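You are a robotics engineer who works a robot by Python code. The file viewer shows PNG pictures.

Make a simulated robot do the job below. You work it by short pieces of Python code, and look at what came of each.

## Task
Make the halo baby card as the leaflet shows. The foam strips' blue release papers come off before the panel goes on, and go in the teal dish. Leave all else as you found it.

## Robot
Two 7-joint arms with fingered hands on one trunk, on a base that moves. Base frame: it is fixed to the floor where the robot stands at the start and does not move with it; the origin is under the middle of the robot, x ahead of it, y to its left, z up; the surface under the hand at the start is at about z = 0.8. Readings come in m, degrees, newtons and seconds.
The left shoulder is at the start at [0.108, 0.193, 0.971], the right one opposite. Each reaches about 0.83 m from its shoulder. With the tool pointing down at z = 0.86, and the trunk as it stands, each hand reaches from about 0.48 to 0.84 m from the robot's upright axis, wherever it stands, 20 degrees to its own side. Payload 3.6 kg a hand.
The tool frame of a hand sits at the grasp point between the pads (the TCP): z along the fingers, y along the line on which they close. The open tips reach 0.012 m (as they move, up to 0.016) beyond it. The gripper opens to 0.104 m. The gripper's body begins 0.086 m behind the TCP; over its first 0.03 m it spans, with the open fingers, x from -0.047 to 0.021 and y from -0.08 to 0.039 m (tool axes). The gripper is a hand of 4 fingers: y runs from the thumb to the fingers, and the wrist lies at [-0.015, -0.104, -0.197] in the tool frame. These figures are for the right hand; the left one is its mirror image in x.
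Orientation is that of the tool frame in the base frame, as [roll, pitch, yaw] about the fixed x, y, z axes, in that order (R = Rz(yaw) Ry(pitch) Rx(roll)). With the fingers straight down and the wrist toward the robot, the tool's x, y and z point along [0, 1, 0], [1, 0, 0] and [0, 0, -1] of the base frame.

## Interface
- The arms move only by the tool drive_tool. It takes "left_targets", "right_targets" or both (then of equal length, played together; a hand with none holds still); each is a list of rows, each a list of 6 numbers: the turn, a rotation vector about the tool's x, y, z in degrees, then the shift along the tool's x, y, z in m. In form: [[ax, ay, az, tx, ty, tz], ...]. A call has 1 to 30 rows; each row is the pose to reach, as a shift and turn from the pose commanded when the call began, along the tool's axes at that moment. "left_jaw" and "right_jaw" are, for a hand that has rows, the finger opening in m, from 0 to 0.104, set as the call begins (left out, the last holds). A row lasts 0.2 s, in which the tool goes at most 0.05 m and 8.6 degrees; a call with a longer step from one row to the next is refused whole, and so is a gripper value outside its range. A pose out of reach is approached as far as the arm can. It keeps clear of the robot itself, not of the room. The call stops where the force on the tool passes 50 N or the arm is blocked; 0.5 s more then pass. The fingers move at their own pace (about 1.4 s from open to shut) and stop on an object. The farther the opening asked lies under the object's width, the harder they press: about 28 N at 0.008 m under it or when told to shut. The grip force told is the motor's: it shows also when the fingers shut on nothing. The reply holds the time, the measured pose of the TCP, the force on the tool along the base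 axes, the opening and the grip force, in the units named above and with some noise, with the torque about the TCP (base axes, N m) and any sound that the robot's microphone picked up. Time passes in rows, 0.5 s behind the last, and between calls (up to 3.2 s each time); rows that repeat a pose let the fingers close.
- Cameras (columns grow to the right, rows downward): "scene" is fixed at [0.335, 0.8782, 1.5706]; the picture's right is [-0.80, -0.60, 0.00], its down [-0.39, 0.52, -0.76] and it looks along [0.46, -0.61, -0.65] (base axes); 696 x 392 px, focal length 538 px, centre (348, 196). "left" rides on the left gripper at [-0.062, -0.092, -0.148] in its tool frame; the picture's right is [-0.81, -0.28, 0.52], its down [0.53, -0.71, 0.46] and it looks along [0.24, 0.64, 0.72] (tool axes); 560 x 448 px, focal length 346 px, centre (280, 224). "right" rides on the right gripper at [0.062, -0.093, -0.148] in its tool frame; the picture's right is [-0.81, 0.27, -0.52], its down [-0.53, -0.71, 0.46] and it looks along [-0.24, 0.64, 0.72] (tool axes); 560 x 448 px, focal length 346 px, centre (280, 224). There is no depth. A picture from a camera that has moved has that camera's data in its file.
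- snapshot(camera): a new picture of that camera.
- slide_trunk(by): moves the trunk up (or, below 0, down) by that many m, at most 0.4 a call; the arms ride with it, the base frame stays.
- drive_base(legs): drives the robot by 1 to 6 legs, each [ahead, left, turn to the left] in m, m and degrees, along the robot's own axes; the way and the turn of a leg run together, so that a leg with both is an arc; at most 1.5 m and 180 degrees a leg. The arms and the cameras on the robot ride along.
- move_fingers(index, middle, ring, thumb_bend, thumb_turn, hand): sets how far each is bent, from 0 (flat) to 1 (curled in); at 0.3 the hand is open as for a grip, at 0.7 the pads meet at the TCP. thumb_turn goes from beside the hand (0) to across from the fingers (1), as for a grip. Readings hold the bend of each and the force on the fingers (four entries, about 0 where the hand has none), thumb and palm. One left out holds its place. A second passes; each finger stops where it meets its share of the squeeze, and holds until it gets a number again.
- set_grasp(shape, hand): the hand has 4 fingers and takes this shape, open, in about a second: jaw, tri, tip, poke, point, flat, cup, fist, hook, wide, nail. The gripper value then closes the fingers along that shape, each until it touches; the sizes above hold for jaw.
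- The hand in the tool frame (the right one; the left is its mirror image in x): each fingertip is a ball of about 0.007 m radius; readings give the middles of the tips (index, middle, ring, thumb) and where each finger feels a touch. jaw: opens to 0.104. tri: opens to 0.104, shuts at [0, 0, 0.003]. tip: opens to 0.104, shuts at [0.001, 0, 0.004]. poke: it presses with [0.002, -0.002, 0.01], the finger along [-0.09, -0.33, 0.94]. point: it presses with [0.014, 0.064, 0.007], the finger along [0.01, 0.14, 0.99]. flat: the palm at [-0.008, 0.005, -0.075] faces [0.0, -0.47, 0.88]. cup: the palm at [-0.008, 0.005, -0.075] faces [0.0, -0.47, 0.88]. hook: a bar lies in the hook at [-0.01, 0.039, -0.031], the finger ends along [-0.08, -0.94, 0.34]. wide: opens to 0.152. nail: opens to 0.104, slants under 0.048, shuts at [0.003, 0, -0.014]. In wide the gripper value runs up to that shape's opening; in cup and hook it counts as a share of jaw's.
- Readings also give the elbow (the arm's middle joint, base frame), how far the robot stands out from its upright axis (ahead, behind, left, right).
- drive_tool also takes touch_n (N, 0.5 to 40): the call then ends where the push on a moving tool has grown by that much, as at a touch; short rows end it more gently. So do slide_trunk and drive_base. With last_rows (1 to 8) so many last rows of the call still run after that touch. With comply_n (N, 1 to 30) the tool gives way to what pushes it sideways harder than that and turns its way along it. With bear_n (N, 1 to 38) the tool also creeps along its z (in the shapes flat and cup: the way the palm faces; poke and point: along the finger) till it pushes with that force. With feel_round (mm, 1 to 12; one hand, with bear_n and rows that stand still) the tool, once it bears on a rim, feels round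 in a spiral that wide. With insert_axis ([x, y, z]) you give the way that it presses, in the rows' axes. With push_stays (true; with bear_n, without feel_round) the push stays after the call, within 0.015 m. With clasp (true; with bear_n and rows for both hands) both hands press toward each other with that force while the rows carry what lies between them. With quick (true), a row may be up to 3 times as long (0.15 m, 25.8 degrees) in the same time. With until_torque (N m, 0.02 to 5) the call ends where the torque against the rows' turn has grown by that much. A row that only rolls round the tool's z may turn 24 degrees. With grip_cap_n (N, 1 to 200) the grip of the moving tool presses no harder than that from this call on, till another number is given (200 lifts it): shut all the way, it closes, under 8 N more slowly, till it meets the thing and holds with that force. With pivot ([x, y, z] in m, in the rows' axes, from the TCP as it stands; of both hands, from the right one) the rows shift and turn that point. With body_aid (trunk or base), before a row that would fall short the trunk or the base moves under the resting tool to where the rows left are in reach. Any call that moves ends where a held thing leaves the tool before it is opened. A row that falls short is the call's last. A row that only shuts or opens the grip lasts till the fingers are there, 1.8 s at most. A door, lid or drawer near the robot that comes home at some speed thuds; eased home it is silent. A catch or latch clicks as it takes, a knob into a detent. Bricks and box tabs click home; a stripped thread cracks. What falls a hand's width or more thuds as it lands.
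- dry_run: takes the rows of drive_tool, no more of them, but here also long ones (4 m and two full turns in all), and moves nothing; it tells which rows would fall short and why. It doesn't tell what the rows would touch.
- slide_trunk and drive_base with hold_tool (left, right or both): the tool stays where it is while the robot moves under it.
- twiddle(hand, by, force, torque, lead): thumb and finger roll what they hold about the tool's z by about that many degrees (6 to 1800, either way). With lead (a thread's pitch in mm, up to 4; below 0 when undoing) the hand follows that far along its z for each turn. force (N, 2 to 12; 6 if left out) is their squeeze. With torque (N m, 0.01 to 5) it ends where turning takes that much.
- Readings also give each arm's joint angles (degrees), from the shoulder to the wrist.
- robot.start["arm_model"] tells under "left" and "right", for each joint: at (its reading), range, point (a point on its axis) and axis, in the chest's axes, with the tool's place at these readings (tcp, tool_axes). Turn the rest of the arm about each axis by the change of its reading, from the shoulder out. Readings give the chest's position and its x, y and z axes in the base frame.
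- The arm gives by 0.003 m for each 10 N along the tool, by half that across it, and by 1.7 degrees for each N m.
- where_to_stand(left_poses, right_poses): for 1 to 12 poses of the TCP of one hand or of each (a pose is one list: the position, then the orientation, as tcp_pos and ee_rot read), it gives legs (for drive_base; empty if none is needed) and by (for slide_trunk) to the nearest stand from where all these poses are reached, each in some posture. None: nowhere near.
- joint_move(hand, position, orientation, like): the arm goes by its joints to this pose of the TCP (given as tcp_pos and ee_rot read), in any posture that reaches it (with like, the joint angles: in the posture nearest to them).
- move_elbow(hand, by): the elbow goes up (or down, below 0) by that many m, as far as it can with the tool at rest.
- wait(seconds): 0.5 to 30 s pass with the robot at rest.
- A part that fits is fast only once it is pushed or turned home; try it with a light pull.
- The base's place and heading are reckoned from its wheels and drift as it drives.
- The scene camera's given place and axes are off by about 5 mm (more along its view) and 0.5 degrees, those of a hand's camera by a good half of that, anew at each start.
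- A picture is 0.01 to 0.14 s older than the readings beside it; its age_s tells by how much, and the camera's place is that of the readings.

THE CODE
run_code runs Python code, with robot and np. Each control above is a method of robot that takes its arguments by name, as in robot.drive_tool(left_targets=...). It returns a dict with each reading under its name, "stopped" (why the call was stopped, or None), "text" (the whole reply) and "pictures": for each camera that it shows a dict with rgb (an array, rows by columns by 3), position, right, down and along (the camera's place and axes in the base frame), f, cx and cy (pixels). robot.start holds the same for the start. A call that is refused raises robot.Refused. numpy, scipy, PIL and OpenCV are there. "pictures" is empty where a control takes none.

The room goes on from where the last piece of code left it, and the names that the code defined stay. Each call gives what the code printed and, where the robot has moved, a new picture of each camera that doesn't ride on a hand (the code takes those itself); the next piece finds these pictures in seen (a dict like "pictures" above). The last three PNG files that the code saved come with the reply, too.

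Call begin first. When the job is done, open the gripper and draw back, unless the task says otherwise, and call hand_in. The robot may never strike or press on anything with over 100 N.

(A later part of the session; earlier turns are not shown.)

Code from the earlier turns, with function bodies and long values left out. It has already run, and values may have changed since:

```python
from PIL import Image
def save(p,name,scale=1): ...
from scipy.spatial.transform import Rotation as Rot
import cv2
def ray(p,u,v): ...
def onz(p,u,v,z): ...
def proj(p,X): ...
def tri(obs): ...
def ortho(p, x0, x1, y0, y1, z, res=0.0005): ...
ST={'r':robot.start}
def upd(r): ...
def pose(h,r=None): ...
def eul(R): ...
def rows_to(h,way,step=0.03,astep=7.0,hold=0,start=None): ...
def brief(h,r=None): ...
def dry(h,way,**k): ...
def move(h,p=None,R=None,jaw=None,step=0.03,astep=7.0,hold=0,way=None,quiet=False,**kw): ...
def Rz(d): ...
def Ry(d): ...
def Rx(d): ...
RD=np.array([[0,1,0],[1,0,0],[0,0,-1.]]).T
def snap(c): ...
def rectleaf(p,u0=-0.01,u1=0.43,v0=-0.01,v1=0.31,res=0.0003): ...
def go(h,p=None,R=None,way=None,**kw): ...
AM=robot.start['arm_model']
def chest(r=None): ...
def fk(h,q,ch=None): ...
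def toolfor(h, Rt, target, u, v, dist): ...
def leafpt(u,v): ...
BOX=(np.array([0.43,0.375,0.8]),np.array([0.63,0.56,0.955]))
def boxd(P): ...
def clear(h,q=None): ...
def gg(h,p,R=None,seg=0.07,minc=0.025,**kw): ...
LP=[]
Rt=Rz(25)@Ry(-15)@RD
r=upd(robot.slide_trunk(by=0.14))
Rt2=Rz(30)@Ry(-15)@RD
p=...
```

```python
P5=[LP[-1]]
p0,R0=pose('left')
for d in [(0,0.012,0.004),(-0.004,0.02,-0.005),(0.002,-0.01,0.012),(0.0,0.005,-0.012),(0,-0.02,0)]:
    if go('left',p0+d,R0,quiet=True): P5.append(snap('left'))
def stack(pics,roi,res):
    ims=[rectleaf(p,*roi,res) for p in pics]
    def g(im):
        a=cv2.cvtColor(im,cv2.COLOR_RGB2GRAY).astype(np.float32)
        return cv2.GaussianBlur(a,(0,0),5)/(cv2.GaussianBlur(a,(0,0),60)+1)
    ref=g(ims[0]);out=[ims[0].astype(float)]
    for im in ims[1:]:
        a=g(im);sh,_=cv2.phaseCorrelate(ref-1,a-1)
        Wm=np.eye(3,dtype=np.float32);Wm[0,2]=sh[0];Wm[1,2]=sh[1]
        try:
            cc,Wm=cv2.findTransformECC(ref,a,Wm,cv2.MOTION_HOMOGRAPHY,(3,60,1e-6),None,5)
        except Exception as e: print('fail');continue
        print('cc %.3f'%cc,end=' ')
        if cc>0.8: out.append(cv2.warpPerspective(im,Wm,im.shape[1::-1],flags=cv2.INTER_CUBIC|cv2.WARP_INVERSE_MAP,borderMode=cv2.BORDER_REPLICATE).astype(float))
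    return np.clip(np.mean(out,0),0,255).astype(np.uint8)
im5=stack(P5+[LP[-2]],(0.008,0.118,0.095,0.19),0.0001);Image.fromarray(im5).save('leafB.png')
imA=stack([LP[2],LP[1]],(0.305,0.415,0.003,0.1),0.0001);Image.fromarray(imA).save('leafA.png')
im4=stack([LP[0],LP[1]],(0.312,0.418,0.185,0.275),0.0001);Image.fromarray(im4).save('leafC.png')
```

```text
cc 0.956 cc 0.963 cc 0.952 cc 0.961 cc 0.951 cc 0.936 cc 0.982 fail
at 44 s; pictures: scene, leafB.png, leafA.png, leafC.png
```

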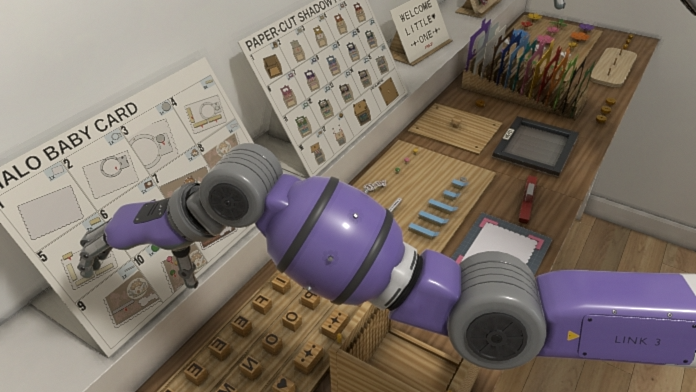

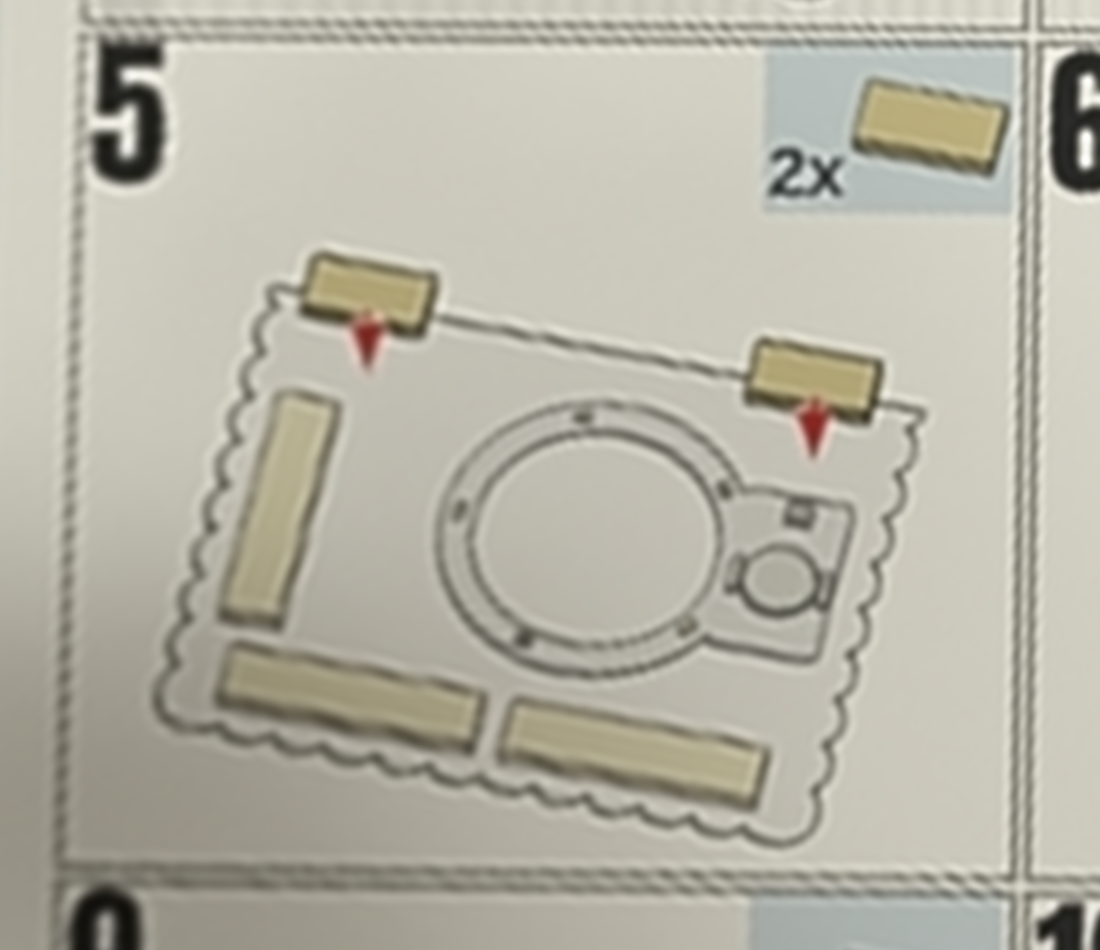

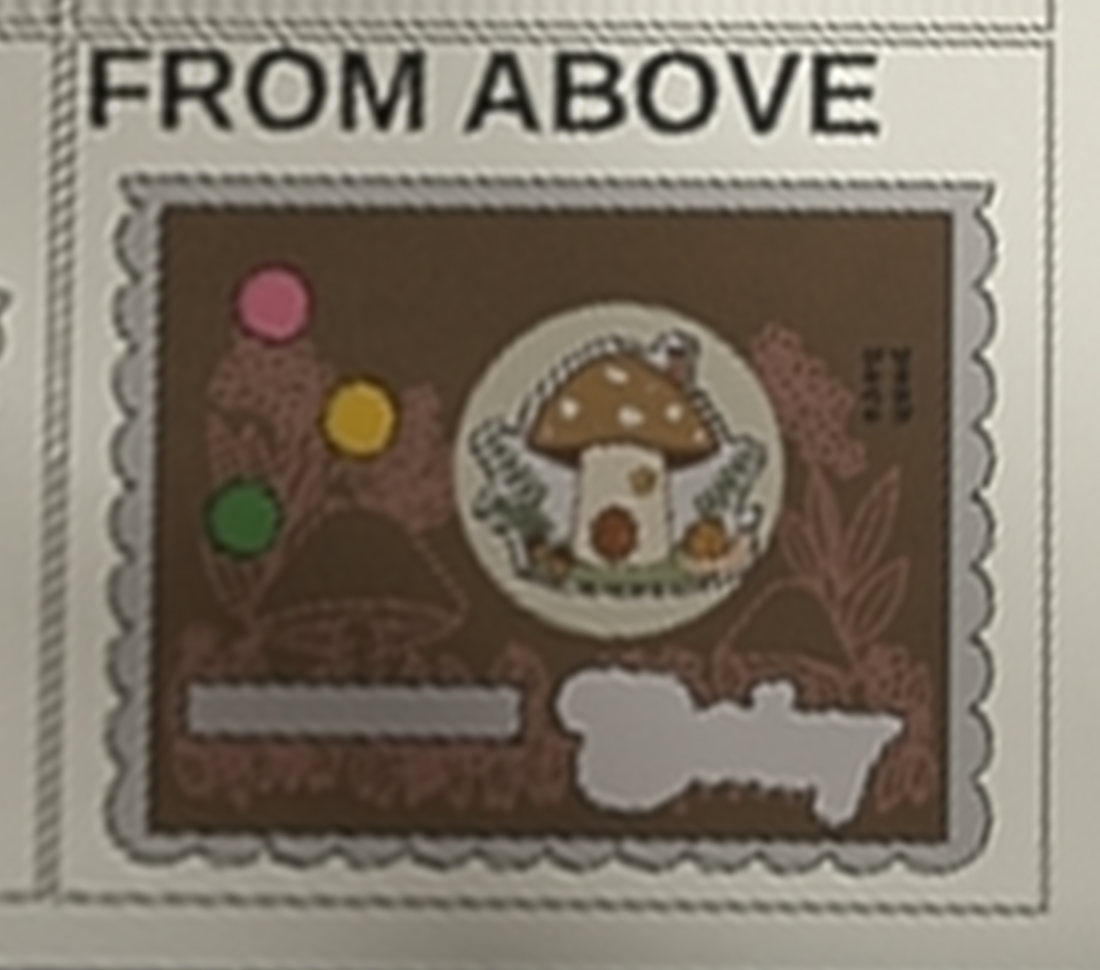

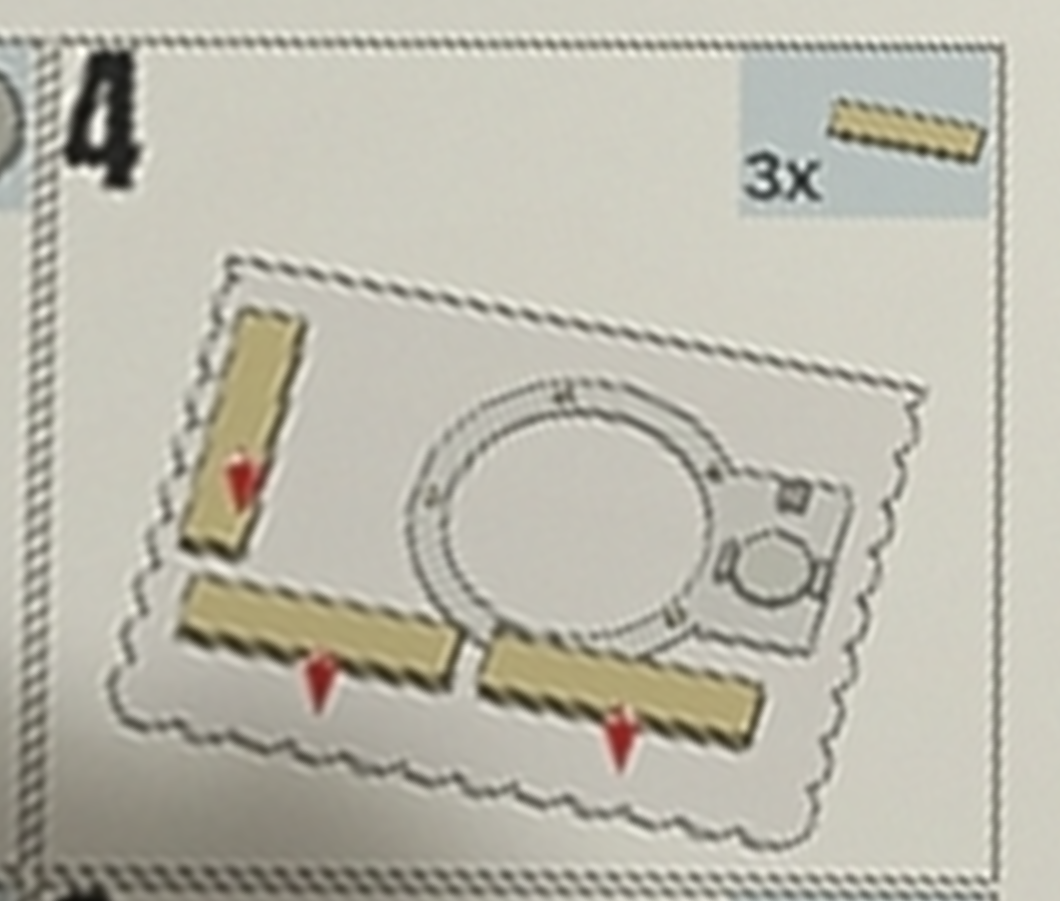

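```python
gg('left',[0.70,0.56,1.18],Rz(10)@Ry(-10)@RD)
gg('left',[0.64,0.45,1.20],RD)
def P6(p,yaw): return [float(x) for x in list(p)+list(eul(Rz(yaw)@RD))]
for s in [90,-90]:
    poses=[P6([0.84,-0.07,0.81],0),P6([0.84,0.28,0.81],0),P6([0.68,0.30,0.81],0),P6([0.49,0.06,0.81],0),P6([0.49,0.17,0.81],0),P6([0.69,0.165,0.81],s),P6([0.70,-0.02,0.81],s),P6([0.535,0.175,0.81],s)]
    print(s,robot.where_to_stand(right_poses=poses)['text'])
    print(s,robot.where_to_stand(left_poses=poses)['text'])
print(ST['r']['robot x, y, heading'],ST['r']['trunk travel left (down, up)'],ST['r']['left_joint angles'],ST['r']['right_joint angles'])
```

```text
left pos [0.6999, 0.5588, 1.1816] rot [169.9, 0.1, 99.9] F [-0.2, -0.5, 0.7] w 0.1037 gf 0.0 ff [0.0, 0.1, 0.0, 0.1, 0.0, 0.0] el [0.4096, 0.5279, 1.1123] stop None
clear 0.099
left pos [0.6422, 0.4508, 1.2011] rot [-179.9, 0.1, 90.2] F [0.6, -0.4, 0.0] w 0.1037 gf 0.0 ff [0.1, 0.1, 0.0, 0.0, 0.1, 0.1] el [0.3966, 0.5492, 1.1589] stop None
clear 0.146
90 legs: [[0.225, 0.15, 0.0], [0.0, 0.0, 15.0]]
by: 0.1
90 legs: [[0.225, -0.3, 0.0], [0.0, 0.0, -15.0]]
by: 0.1
-90 legs: [[0.225, 0.15, 0.0], [0.0, 0.0, 15.0]]
by: 0.1
-90 legs: [[0.375, -0.375, 0.0]]
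by: 0.1
[0.0786, 0.1702, -0.0] [-0.401, 0.135] [109.1, 39.8, -26.8, 91.2, 53.0, -115.3, 23.6] [138.4, 36.5, -64.0, 87.7, -104.5, 104.7, -133.9]
at 50 s; pictures: scene
```

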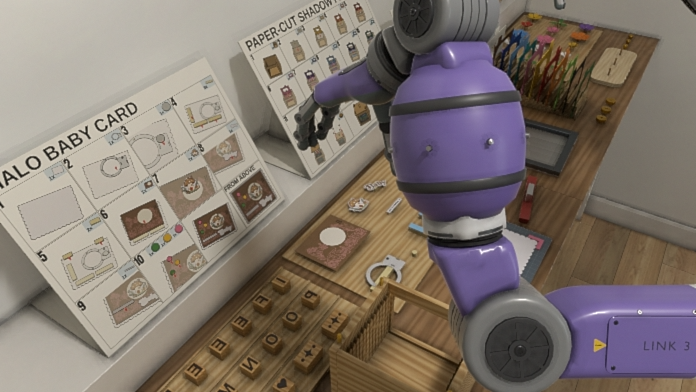

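```python
from scipy.optimize import least_squares
def chest_at(bx,by,tz,hd=0):
    x=np.interp(tz,[-0.1,0,0.06,0.2,0.3],[0.115,0.0925,0.078,0.0526,0.035]);z=np.interp(tz,[-0.1,0,0.06,0.2,0.3],[0.889,0.985,1.043,1.176,1.272]);a=np.interp(tz,[-0.1,0,0.06,0.2,0.3],[44.6,39.4,36.3,28.3,22.6])
    return np.array([bx,by,0])+Rz(hd)@[x,0,z],Rz(hd)@Ry(a)
def rod(ax,a):
    K=np.array([[0,-ax[2],ax[1]],[ax[2],0,-ax[0]],[-ax[1],ax[0],0]]);return np.eye(3)+np.sin(a)*K+(1-np.cos(a))*K@K
AMn={h:dict(pt=np.array(AM[h]['point']),ax=np.array([np.array(a)/np.linalg.norm(a) for a in AM[h]['axis']]),at=np.array(AM[h]['at']),rg=np.array(AM[h]['range']),tcp=np.array(AM[h]['tcp']),T=np.array(AM[h]['tool_axes']).T) for h in AM}
def fkj(h,q,ch):
    m=AMn[h];c,C=ch;R=C.copy();t=c.copy();pts=[];axs=[]
    for i in range(7):
        pt=m['pt'][i];pts.append(R@pt+t);axs.append(R@m['ax'][i])
        Ri=rod(m['ax'][i],np.radians(q[i]-m['at'][i]));t=R@(pt-Ri@pt)+t;R=R@Ri
    p=R@m['tcp']+t;pts=np.array(pts);axs=np.array(axs)
    return p,R@m['T'],pts,np.vstack([np.cross(axs,p-pts).T,axs.T])
def ik(h,p,R,ch,q0,it=60,mar=3):
    m=AMn[h];q=np.array(q0,float);lo=m['rg'][:,0]+mar;hi=m['rg'][:,1]-mar
    for k in range(it):
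        pp,RR,pts,J=fkj(h,q,ch)
        E=R@RR.T;w=cv2.Rodrigues(E)[0].ravel()
        e=np.r_[np.array(p)-pp,0.3*w];J=J*np.r_[1,1,1,.3,.3,.3][:,None]
        if np.linalg.norm(e)<3e-4: return q,0.,pts
        free=np.ones(7)
        for _ in range(2):
            Jf=J*free;dq=np.degrees(Jf.T@np.linalg.solve(Jf@Jf.T+1e-4*np.eye(6),e))
            free[((q>=hi)&(dq>0))|((q<=lo)&(dq<0))]=0
        dq*=min(1,20/(np.abs(dq).max()+1e-9));q=np.clip(q+dq,lo,hi)
    return q,np.linalg.norm(e),pts
qR0=[135.8,38.0,-51.2,99.8,-111.8,110.9,-130.6];qL0=[114.1,48.6,-30.5,115.1,65.2,-115.2,43.5]
tg=[([0.84,-0.07,0.81],0),([0.84,0.16,0.81],0),([0.82,0.275,0.81],0),([0.68,0.30,0.81],0),([0.49,0.09,0.81],0),([0.49,0.17,0.81],0),([0.535,0.12,0.9],0),
    ([0.69,0.165,0.81],90),([0.70,-0.02,0.81],90),([0.535,0.175,0.81],90),([0.49,0.1,0.81],90),([0.69,0.165,0.81],-90),([0.70,-0.02,0.81],-90),([0.535,0.175,0.81],-90),([0.49,0.1,0.81],-90)]
for h,q0,bys in [('right',qR0,[0.1,0.2,0.3]),('left',qL0,[0,0.1])]:
  for bx in [0.0,0.06,0.12]:
    for by in bys:
      for tz in [0,0.1,0.2]:
        ch=chest_at(bx,by,tz)
        print(h,bx,by,tz,' '.join('%3d'%(1000*ik(h,p,Rz(y)@RD,ch,q0)[1]) for p,y in tg))
```

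```text
right 0.0 0.1 0  41  73 144  23   0   0   0 339 163 111 103  62   1   0   0
right 0.0 0.1 0.1  67 104 104  37   0   0   0  83 361  36  64 127  21   0   0
right 0.0 0.1 0.2  77 147 182  56   0   0   0  92  96 102  42  98  57  14   0
right 0.0 0.2 0  36  44  61   0   0   0   0  94 182 145 115  37   0   0   0
right 0.0 0.2 0.1  51  78  89   0   0   0   0  88 164  71  92  47   2   0   0
right 0.0 0.2 0.2  78 130 128   0   0   0   0  88 558  55 132  74  36   0   0
right 0.0 0.3 0  69  32  27   0   0   0   0  99 390 139 162   0   0   0   0
right 0.0 0.3 0.1  81  65  58   0   0   0   0 322 484 117 138  12   0   0   0
right 0.0 0.3 0.2 104 113 106   0   0   0   0  89 325  83 117  44  32   0   0
right 0.06 0.1 0   0  14  47   0   0   0   0 273 157 146  68  26   0   0   0
right 0.06 0.1 0.1   0  43  63   0   0   0   0  64  93 131  36  40   0   0   0
right 0.06 0.1 0.2  47  75 163  30   0   0   0  67 181  21 106  62   0   0   0
right 0.06 0.2 0   0   0   1   0  20   0   0 145 214 124  94   0   0   0   0
right 0.06 0.2 0.1   4   4  32   0   0   0   0  82 187  65  70   0   0   0   0
right 0.06 0.2 0.2  29  52  64   0   0   0   0  72 288  49  57  40   0   0   0
right 0.06 0.3 0  34   0   0   0  27  25   0 171 256 121 148   0   0   0   0
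right 0.06 0.3 0.1  42   0   0   0   6   4   0 155 245 169 124   0   0   0   0
right 0.06 0.3 0.2  64  37  30   0   0   0   0  77 411  83 103   0   0   0   0
right 0.12 0.1 0   0   0   8   0  18   0   0 213 150  73  35   0   0   0   0
right 0.12 0.1 0.1   0   0  27   0   3   0   0  48 132  82   9   6   0   0   0
right 0.12 0.1 0.2   0  17  51   0   0   0   0  49  82   2   0  30   0   0   0
right 0.12 0.2 0   0   0   0   0  65  30   0 123 190 118 151   0   0   0   0
right 0.12 0.2 0.1   0   0   0   0  48  14   9  78 169  36  71   0   0   0   0
right 0.12 0.2 0.2   0   0   1   0   0   0   0  63  80  26  36   0   0   0   0
right 0.12 0.3 0   0   0   0   0  74  71  14 152 246 171 122   0   0   0   0
right 0.12 0.3 0.1   1   0   0   0  56  53  25 133 257  77 148   0   0   0   0
right 0.12 0.3 0.2  28   0   0   0   6   2   5  85  74  62  92   0   0   0   0
left 0.0 0 0  79  31  18   0   0   0   0   0  84   0   0   0  15   0   0
left 0.0 0 0.1  95  59  46   0   0   0   0   2 101   0   0  25  40   0   0
left 0.0 0 0.2 132 106  94   0   0   0   0  38  93   0   0  56  77   0   0
left 0.0 0.1 0 160  42   6   0   0   0   0  13 100   0   0   0  40   0   0
left 0.0 0.1 0.1 151  67  37   0   0   0   0  33 114   0   0  21  65   0   0
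left 0.0 0.1 0.2 198 108  82   0   0   0   0  59 133   0   0  56 106   0   0
left 0.06 0 0  23   0   0   0  15  29   0   0  13   0  18   0   0   0   0
left 0.06 0 0.1  45   0   0   0   0   8   0   0  21   0   6   0   0   0   0
left 0.06 0 0.2  76  32  17   0   0   0   0   0  92   0  18   0  18   0   0
left 0.06 0.1 0  92   0   0   0   0   9   0   0  80   0  15   0   0   0   0
left 0.06 0.1 0.1  74   0   0   0   0   0   0   0  84   0   0   0   5   0   0
left 0.06 0.1 0.2 173  42   3   0   0   0   0  10  99   0  24   0  46   0   0
left 0.12 0 0   0   0   0   0  58  76   9   0   0  31  54   0   0   0   0
left 0.12 0 0.1   0   0   0   0  41  58  19   0   0  25  27   0   0   0   0
left 0.12 0 0.2  17   0   0   0   0   3   0   0   7   8  55   0   0   0   0
left 0.12 0.1 0  17   0   0   0   7  50   0   0  38  28  52   0   0   0   0
left 0.12 0.1 0.1  35   0   0   0   0  33   0   0  61   6  19   0   0   0   0
left 0.12 0.1 0.2 146   0   0   0   0   0   0   0  77  31  65   0   0   0   0
at 50 s; pictures: none, as the robot has not moved
```

```python
gg('left',[0.56,0.55,1.27],RD)
r=upd(robot.drive_base(legs=[[-0.008,0.05,0]]));print(r['robot x, y, heading'])
r=upd(robot.slide_trunk(by=-0.12));brief('left');brief('right');print(clear('left'),r['chest position'],r['right_joint angles'])
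# other wrist branch of the right arm
ch=chest()
q=np.array(r['right_joint angles']);qb=q.copy();qb[4]+=180;qb[5]*=-1;qb[6]+=180
print(fkj('right',q,ch)[:2],fkj('right',qb,ch)[:2])
for q0 in [q,qb]:
    print(' '.join('%3d'%(1000*ik('right',p,Rz(y)@RD,ch,q0,it=150)[1]) for p,y in tg))
    for p,y in tg[4:]: print(p,y,ik('right',p,Rz(y)@RD,ch,q0,it=150)[0].round())
```

```text
left pos [0.5597, 0.5506, 1.2692] rot [-179.9, 0.2, 90.2] F [-0.2, 0.1, -0.3] w 0.1037 gf 0.1 ff [0.0, 0.0, 0.1, 0.0, 0.0, 0.0] el [0.3181, 0.6217, 1.2167] stop None
clear 0.232
[0.0693, 0.2227, -0.1]
left pos [0.5503, 0.6006, 1.1503] rot [180.0, 0.1, 90.2] F [0.0, -0.5, -0.5] w 0.1037 gf 0.0 ff [0.1, 0.0, 0.0, 0.0, 0.1, 0.0] el [0.3115, 0.6808, 1.0979] stop None
right pos [0.6198, 0.0601, 1.1424] rot [179.4, -0.2, 90.1] F [1.0, -0.3, -0.3] w 0.1038 gf 0.0 ff [0.0, 0.0, 0.1, 0.1, 0.0, 0.0] el [0.4038, -0.1493, 1.1541] stop None
0.15362379711380594 [0.1406, 0.22, 1.0743] [141.6, 38.3, -59.9, 94.4, -105.2, 107.4, -130.6]
(array([0.6191, 0.0613, 1.1422]), array([[-0.0031,  0.9999,  0.0082],
       [ 1.    ,  0.0031,  0.0022],
       [ 0.0022,  0.0082, -1.    ]])) (array([0.6193, 0.0613, 1.1422]), array([[-0.003 ,  0.9999,  0.0082],
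       [ 1.    ,  0.0031,  0.0022],
       [ 0.0022,  0.0082, -0.9999]]))
  2   0   5   0  13   0   0  88 221  65  78   0   0   0   0
[0.49, 0.09, 0.81] 0 [  81.   48.  -57.  141. -145.  101. -109.]
[0.49, 0.17, 0.81] 0 [ 107.   36.  -86.  139. -142.  102.  -85.]
[0.535, 0.12, 0.9] 0 [ 115.   45.  -72.  135. -124.   99.  -99.]
[0.69, 0.165, 0.81] 90 [ 139.   19. -144.   67. -161.  -42. -110.]
[0.7, -0.02, 0.81] 90 [ 150.   48. -144.  108. -123.    9. -169.]
[0.535, 0.175, 0.81] 90 [ 156.   28. -144.  123. -103.    7. -169.]
[0.49, 0.1, 0.81] 90 [ 157.   44. -144.  134. -112.   18. -169.]
[0.69, 0.165, 0.81] -90 [ 123.   -3. -101.   46. -108.  109.  -43.]
[0.7, -0.02, 0.81] -90 [ 120.   26.  -93.   66. -121.  108.  -52.]
[0.535, 0.175, 0.81] -90 [ 132.    9. -108.   96.  -87.  109.   -5.]
[0.49, 0.1, 0.81] -90 [ 134.   23. -110.  116.  -89.  108.    1.]
  0   0   5   0  14   0   0   0   0   0   0   0   0  19  38
[0.49, 0.09, 0.81] 0 [ 87.  50. -63. 141.  37. -98.  75.]
[0.49, 0.17, 0.81] 0 [ 107.   36.  -86.  139.   38. -102.   95.]
[0.535, 0.12, 0.9] 0 [115.  45. -72. 135.  56. -99.  81.]
[0.69, 0.165, 0.81] 90 [107.  22. -64.  59.  98. -78. -60.]
[0.7, -0.02, 0.81] 90 [109.  33. -61.  42. 103. -90. -84.]
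[0.535, 0.175, 0.81] 90 [ 97.  42. -65. 108.  91. -69. -32.]
[0.49, 0.1, 0.81] 90 [ 92.  58. -61. 119.  97. -68. -37.]
[0.69, 0.165, 0.81] -90 [ 123.   -3. -101.   46.   72. -109.  137.]
[0.7, -0.02, 0.81] -90 [ 120.   26.  -93.   66.   60. -108.  128.]
[0.535, 0.175, 0.81] -90 [ 129.    9. -105.   92.   90. -112.  169.]
[0.49, 0.1, 0.81] -90 [ 129.   26. -105.  111.   87. -112.  169.]
at 56 s; pictures: scene
```

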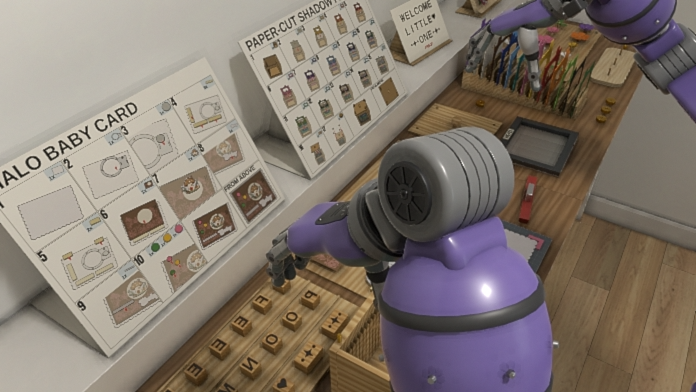

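```python
gg('left',[0.30,0.86,1.08],Rz(55)@RD)
try:
    r=upd(robot.joint_move(hand='right',position=[0.60,0.03,1.10],orientation=[180,0,90],like=[float(x) for x in qb]));brief('right');print(r['right_joint angles'])
except robot.Refused as e: print('refused',e)
save(snap('scene'),'scene.png',2)
```

```text
left pos [0.2996, 0.8598, 1.0802] rot [-179.7, -0.3, 145.0] F [0.0, -0.1, -0.2] w 0.1037 gf 0.1 ff [0.0, 0.0, 0.1, 0.0, 0.0, 0.0] el [0.0201, 0.69, 1.099] stop None
clear 0.280
right pos [0.6001, 0.031, 1.0997] rot [179.6, 0.0, 89.8] F [-1.2, -0.1, -0.4] w 0.1039 gf 0.2 ff [0.0, 0.1, 0.0, 0.0, 0.0, 0.0] el [0.3737, -0.1891, 1.1294] stop None
[136.9, 48.1, -61.0, 105.9, 76.5, -103.6, 52.1]
at 67 s; pictures: scene, scene.png
```

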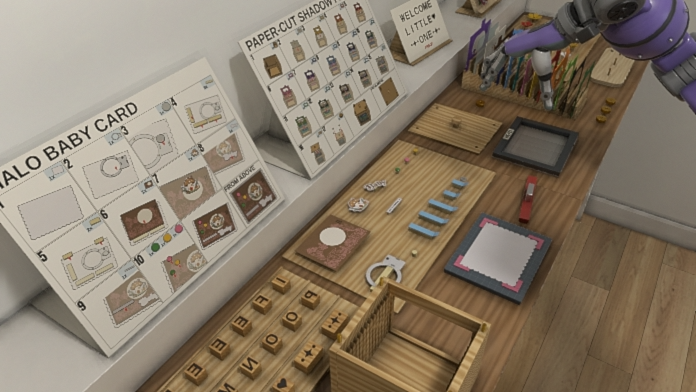

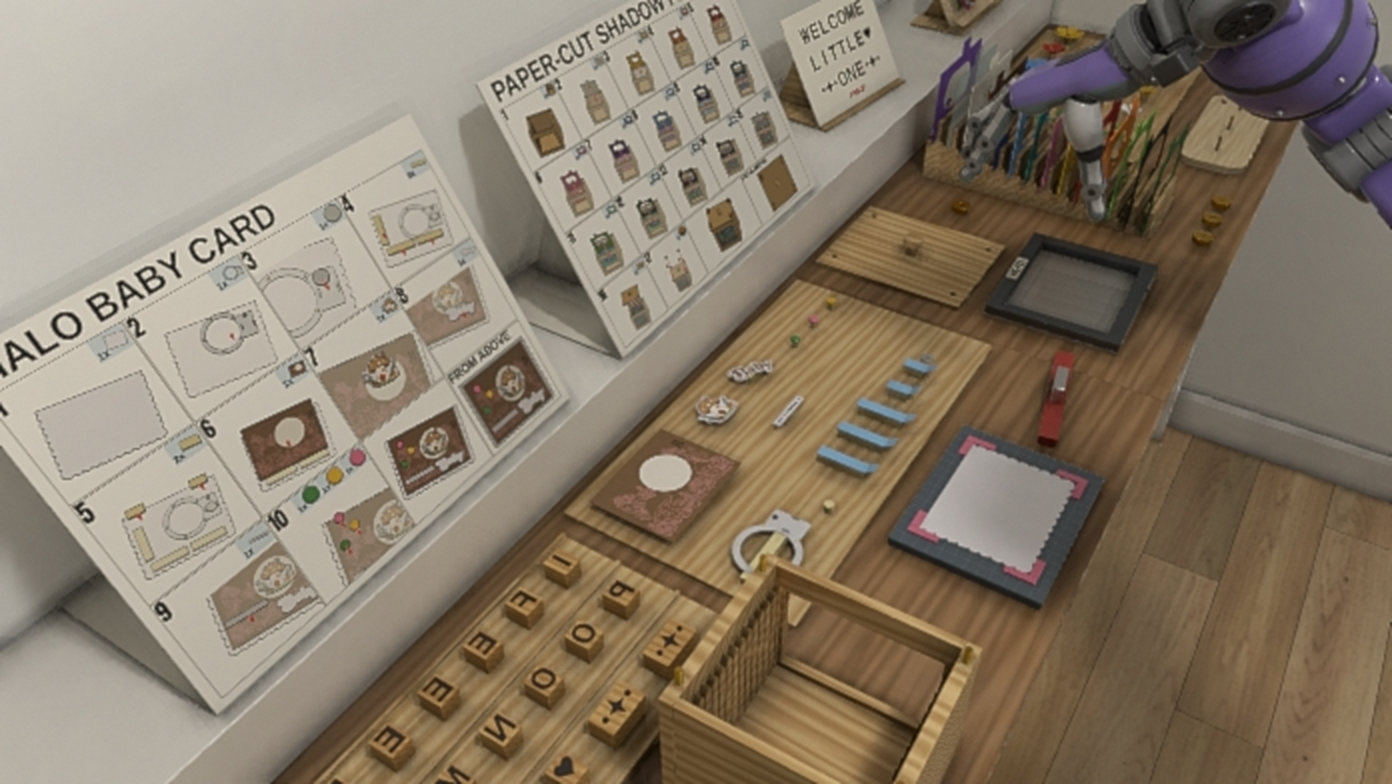

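```python
def jaw(h,w,n=4,**kw):
    r=upd(robot.drive_tool(**{h+'_targets':[[0,0,0,0,0,0]]*n,h+'_jaw':float(w)},**kw));return r
gg('right',[0.66,0.05,0.93],RD)
r=upd(robot.set_grasp(shape='nail',hand='right'));print(r['text'])
ims=[]
for w in [0.104,0.07,0.05,0.04,0.03,0.02,0.012,0.0]:
    r=jaw('right',w);print(w,r['right_grip_width'],r['right_fingertips'],r['right_bend'],r['right_tcp_pos'])
    if w in (0.07,0.04,0.02,0.0): ims.append(snap('right')['rgb'])
Image.fromarray(np.vstack([np.hstack(ims[:2]),np.hstack(ims[2:])])).resize((1680,1344),Image.LANCZOS).save('right.png')
```

```text
right pos [0.6622, 0.0498, 0.9299] rot [-179.9, -0.3, 89.9] F [-0.9, -0.1, 0.1] w 0.1039 gf 0.0 ff [0.1, 0.0, 0.0, 0.0, 0.0, 0.0] el [0.3859, -0.1842, 1.0486] stop None
clear 0.284
clock: 71.0
left_tcp_pos: [0.2999, 0.8594, 1.08]
left_ee_rot: [-179.8, -0.4, 145.0]
left_force: [0.2, -0.4, 0.0]
left_torque: [0.0, 0.02, 0.02]
left_grip_width: 0.1037
left_grip_force: 0.1
left_shape: jaw
left_bend: [0.3, 0.3, 0.3, 0.3, 0.97]
left_finger forces: [0.1, 0.1, 0.0, 0.1, 0.1, 0.1]
left_fingertips: [[-0.0066, 0.0582, 0.0025], [0.0107, 0.0584, 0.0042], [0.0282, 0.0601, 0.0002], [-0.0003, -0.0593, 0.002]]
left_joint angles: [119.7, 120.2, -47.9, 99.8, 77.9, -96.4, 30.1]
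left_elbow: [0.0186, 0.6907, 1.1018]
right_tcp_pos: [0.6618, 0.0499, 0.9304]
right_ee_rot: [180.0, -0.3, 89.9]
right_force: [0.0, 0.2, 0.8]
right_torque: [-0.03, 0.0, 0.02]
right_grip_width: 0.1038
right_grip_force: 0.1
right_shape: nail
right_bend: [0.3, 0.92, 0.93, 0.3, 0.97]
right_finger forces: [0.0, 0.1, 0.0, 0.0, 0.0, 0.1]
right_fingertips: [[-0.0003, 0.0581, 0.003], [-0.0091, -0.0029, -0.0456], [-0.0255, -0.0073, -0.0503], [0.0004, -0.0588, 0.0012]]
right_joint angles: [116.4, 47.5, -69.0, 106.6, 58.4, -85.0, 55.1]
right_elbow: [0.387, -0.1855, 1.0475]
trunk travel left (down, up): [-0.299, 0.237]
robot x, y, heading: [0.0692, 0.2229, -0.1]
stands out: [0.66, 0.284, 0.719, 0.477]
chest position: [0.1394, 0.2196, 1.0815]
chest axes: [[0.8263, -0.0008, -0.5633], [0.001, 1.0, 0.0], [0.5633, -0.0006, 0.8263]]
0.104 0.1041 [[0.0005, 0.0574, 0.0025], [-0.0091, -0.0031, -0.0466], [-0.0248, -0.0072, -0.0548], [-0.0002, -0.0601, 0.002]] [0.3, 0.93, 0.95, 0.3, 0.97] [0.6619, 0.0499, 0.9304]
0.07 0.0708 [[0.0003, 0.0424, 0.0031], [-0.0091, -0.0031, -0.0466], [-0.0248, -0.0072, -0.0548], [0.0002, -0.0435, 0.0018]] [0.43, 0.93, 0.95, 0.45, 1.0] [0.6619, 0.0499, 0.9304]
0.05 0.0499 [[0.0003, 0.0309, -0.0134], [-0.0091, -0.0031, -0.0466], [-0.0245, -0.0071, -0.0557], [0.0007, -0.0311, -0.0132]] [0.6, 0.93, 0.95, 0.38, 1.0] [0.6619, 0.0499, 0.9304]
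0.04 0.0397 [[0.0017, 0.0273, -0.0139], [-0.0091, -0.0031, -0.0466], [-0.0246, -0.0071, -0.0554], [0.0029, -0.0278, -0.0154]] [0.65, 0.93, 0.95, 0.43, 1.0] [0.6619, 0.0499, 0.9304]
0.03 0.0306 [[0.0017, 0.0219, -0.0138], [-0.0091, -0.0031, -0.0466], [-0.0246, -0.0071, -0.0554], [0.0015, -0.0232, -0.0155]] [0.7, 0.93, 0.95, 0.5, 1.0] [0.6619, 0.0499, 0.9304]
0.02 0.0197 [[0.0031, 0.017, -0.0137], [-0.0091, -0.0031, -0.0466], [-0.0246, -0.0071, -0.0554], [0.0019, -0.0178, -0.015]] [0.72, 0.93, 0.95, 0.5, 1.0] [0.6619, 0.0499, 0.9304]
0.012 0.0115 [[0.0034, 0.013, -0.014], [-0.0091, -0.0031, -0.0466], [-0.0246, -0.0071, -0.0554], [0.0026, -0.0146, -0.0152]] [0.73, 0.93, 0.95, 0.5, 1.0] [0.6619, 0.0499, 0.9304]
0.0 0.0 [[0.0042, 0.0036, -0.0137], [-0.0081, -0.0041, -0.0534], [-0.0249, -0.0068, -0.0623], [0.0014, -0.0065, -0.0151]] [0.77, 0.97, 0.99, 0.5, 1.0] [0.6619, 0.0499, 0.9304]
at 83 s; pictures: scene, right.png
```

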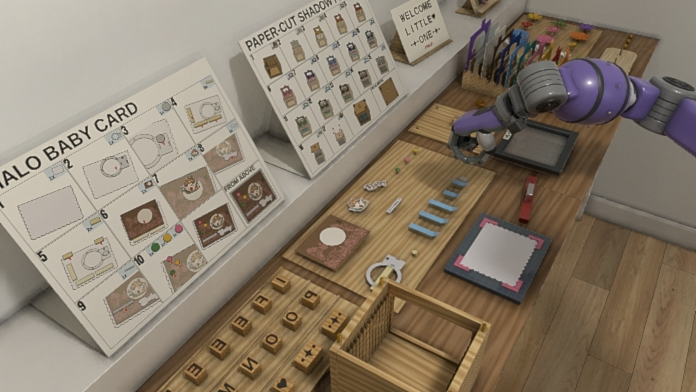

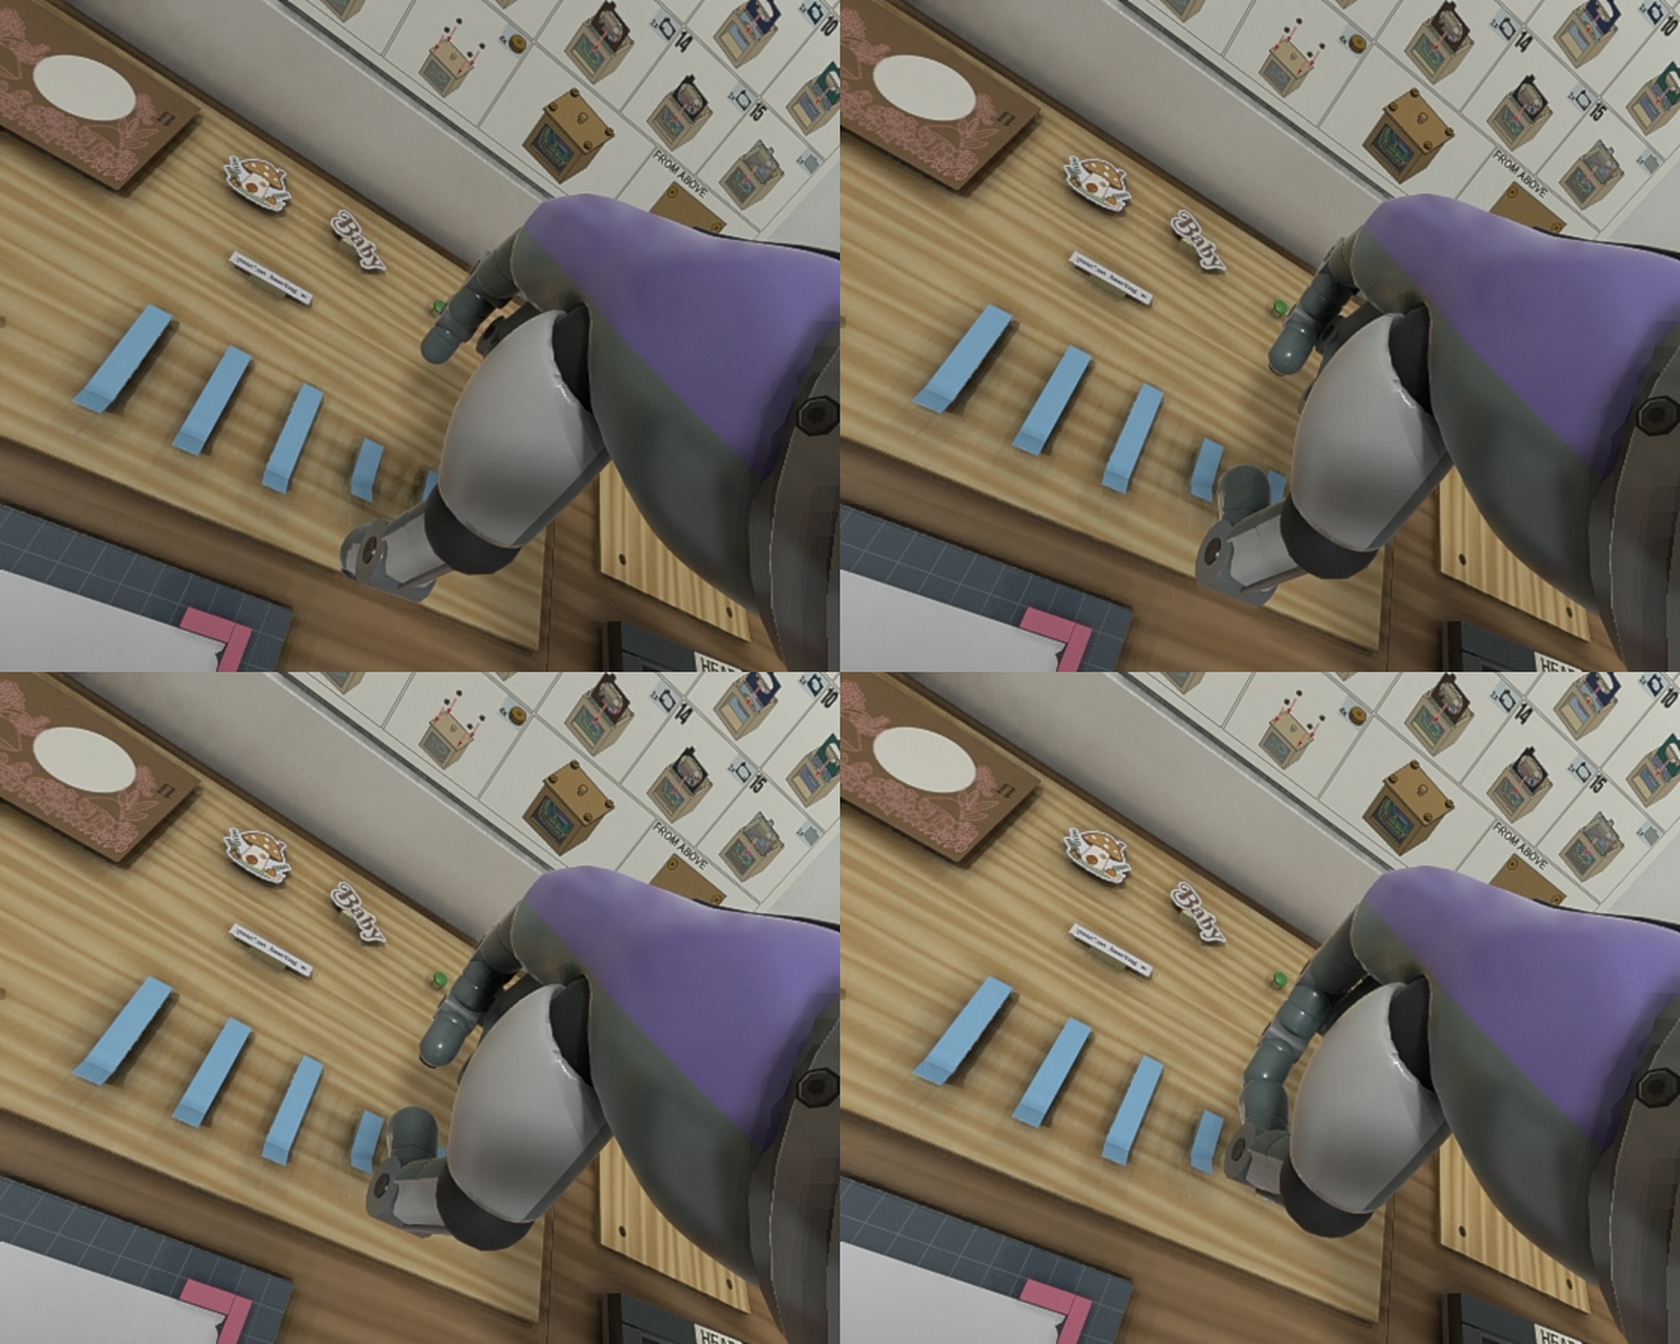

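```python
jaw('right',0.02)
V=[]
def view(h,p,R,store=None):
    ok=gg(h,p,R,seg=0.12)
    if not ok: return None
    upd(robot.wait(seconds=0.5))
    pc=snap(h);pc['w']=ST['r'][h+'_grip_width'];pc['tips']=np.array(ST['r'][h+'_fingertips']);pc['q']=ST['r'][h+'_joint angles']
    (V if store is None else store).append(pc);return pc
import io,contextlib
@contextlib.contextmanager
def hush():
    f=io.StringIO()
    with contextlib.redirect_stdout(f): yield
    for l in f.getvalue().split('\n'):
        if 'NOT' in l or 'HALT' in l or ('stop' in l and 'stop None' not in l): print(l)
with hush():
  for p_,y in [([0.70,-0.10,0.87],0),([0.70,-0.01,0.87],0),([0.70,0.08,0.87],0),([0.69,0.21,0.88],0),([0.79,0.16,0.89],0),([0.81,0.06,0.88],0),([0.82,-0.08,0.88],0),([0.66,0.0,0.98],0),([0.56,0.02,0.90],0),([0.56,0.06,0.87],0),([0.58,0.10,0.93],0)]:
    view('right',p_,Rz(y)@RD)
print(len(V))
def grid(pics,name,cols=2,scale=1.5):
    ims=[p['rgb'] if isinstance(p,dict) else p for p in pics]
    while len(ims)%cols: ims.append(ims[0]*0)
    im=np.vstack([np.hstack(ims[i:i+cols]) for i in range(0,len(ims),cols)])
    Image.fromarray(im).resize((int(im.shape[1]*scale),int(im.shape[0]*scale)),Image.LANCZOS).save(name)
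grid(V[:4],'a.png');grid(V[4:8],'b.png');grid(V[8:],'c.png')
```

```text
11
at 107 s; pictures: scene, a.png, b.png, c.png
```

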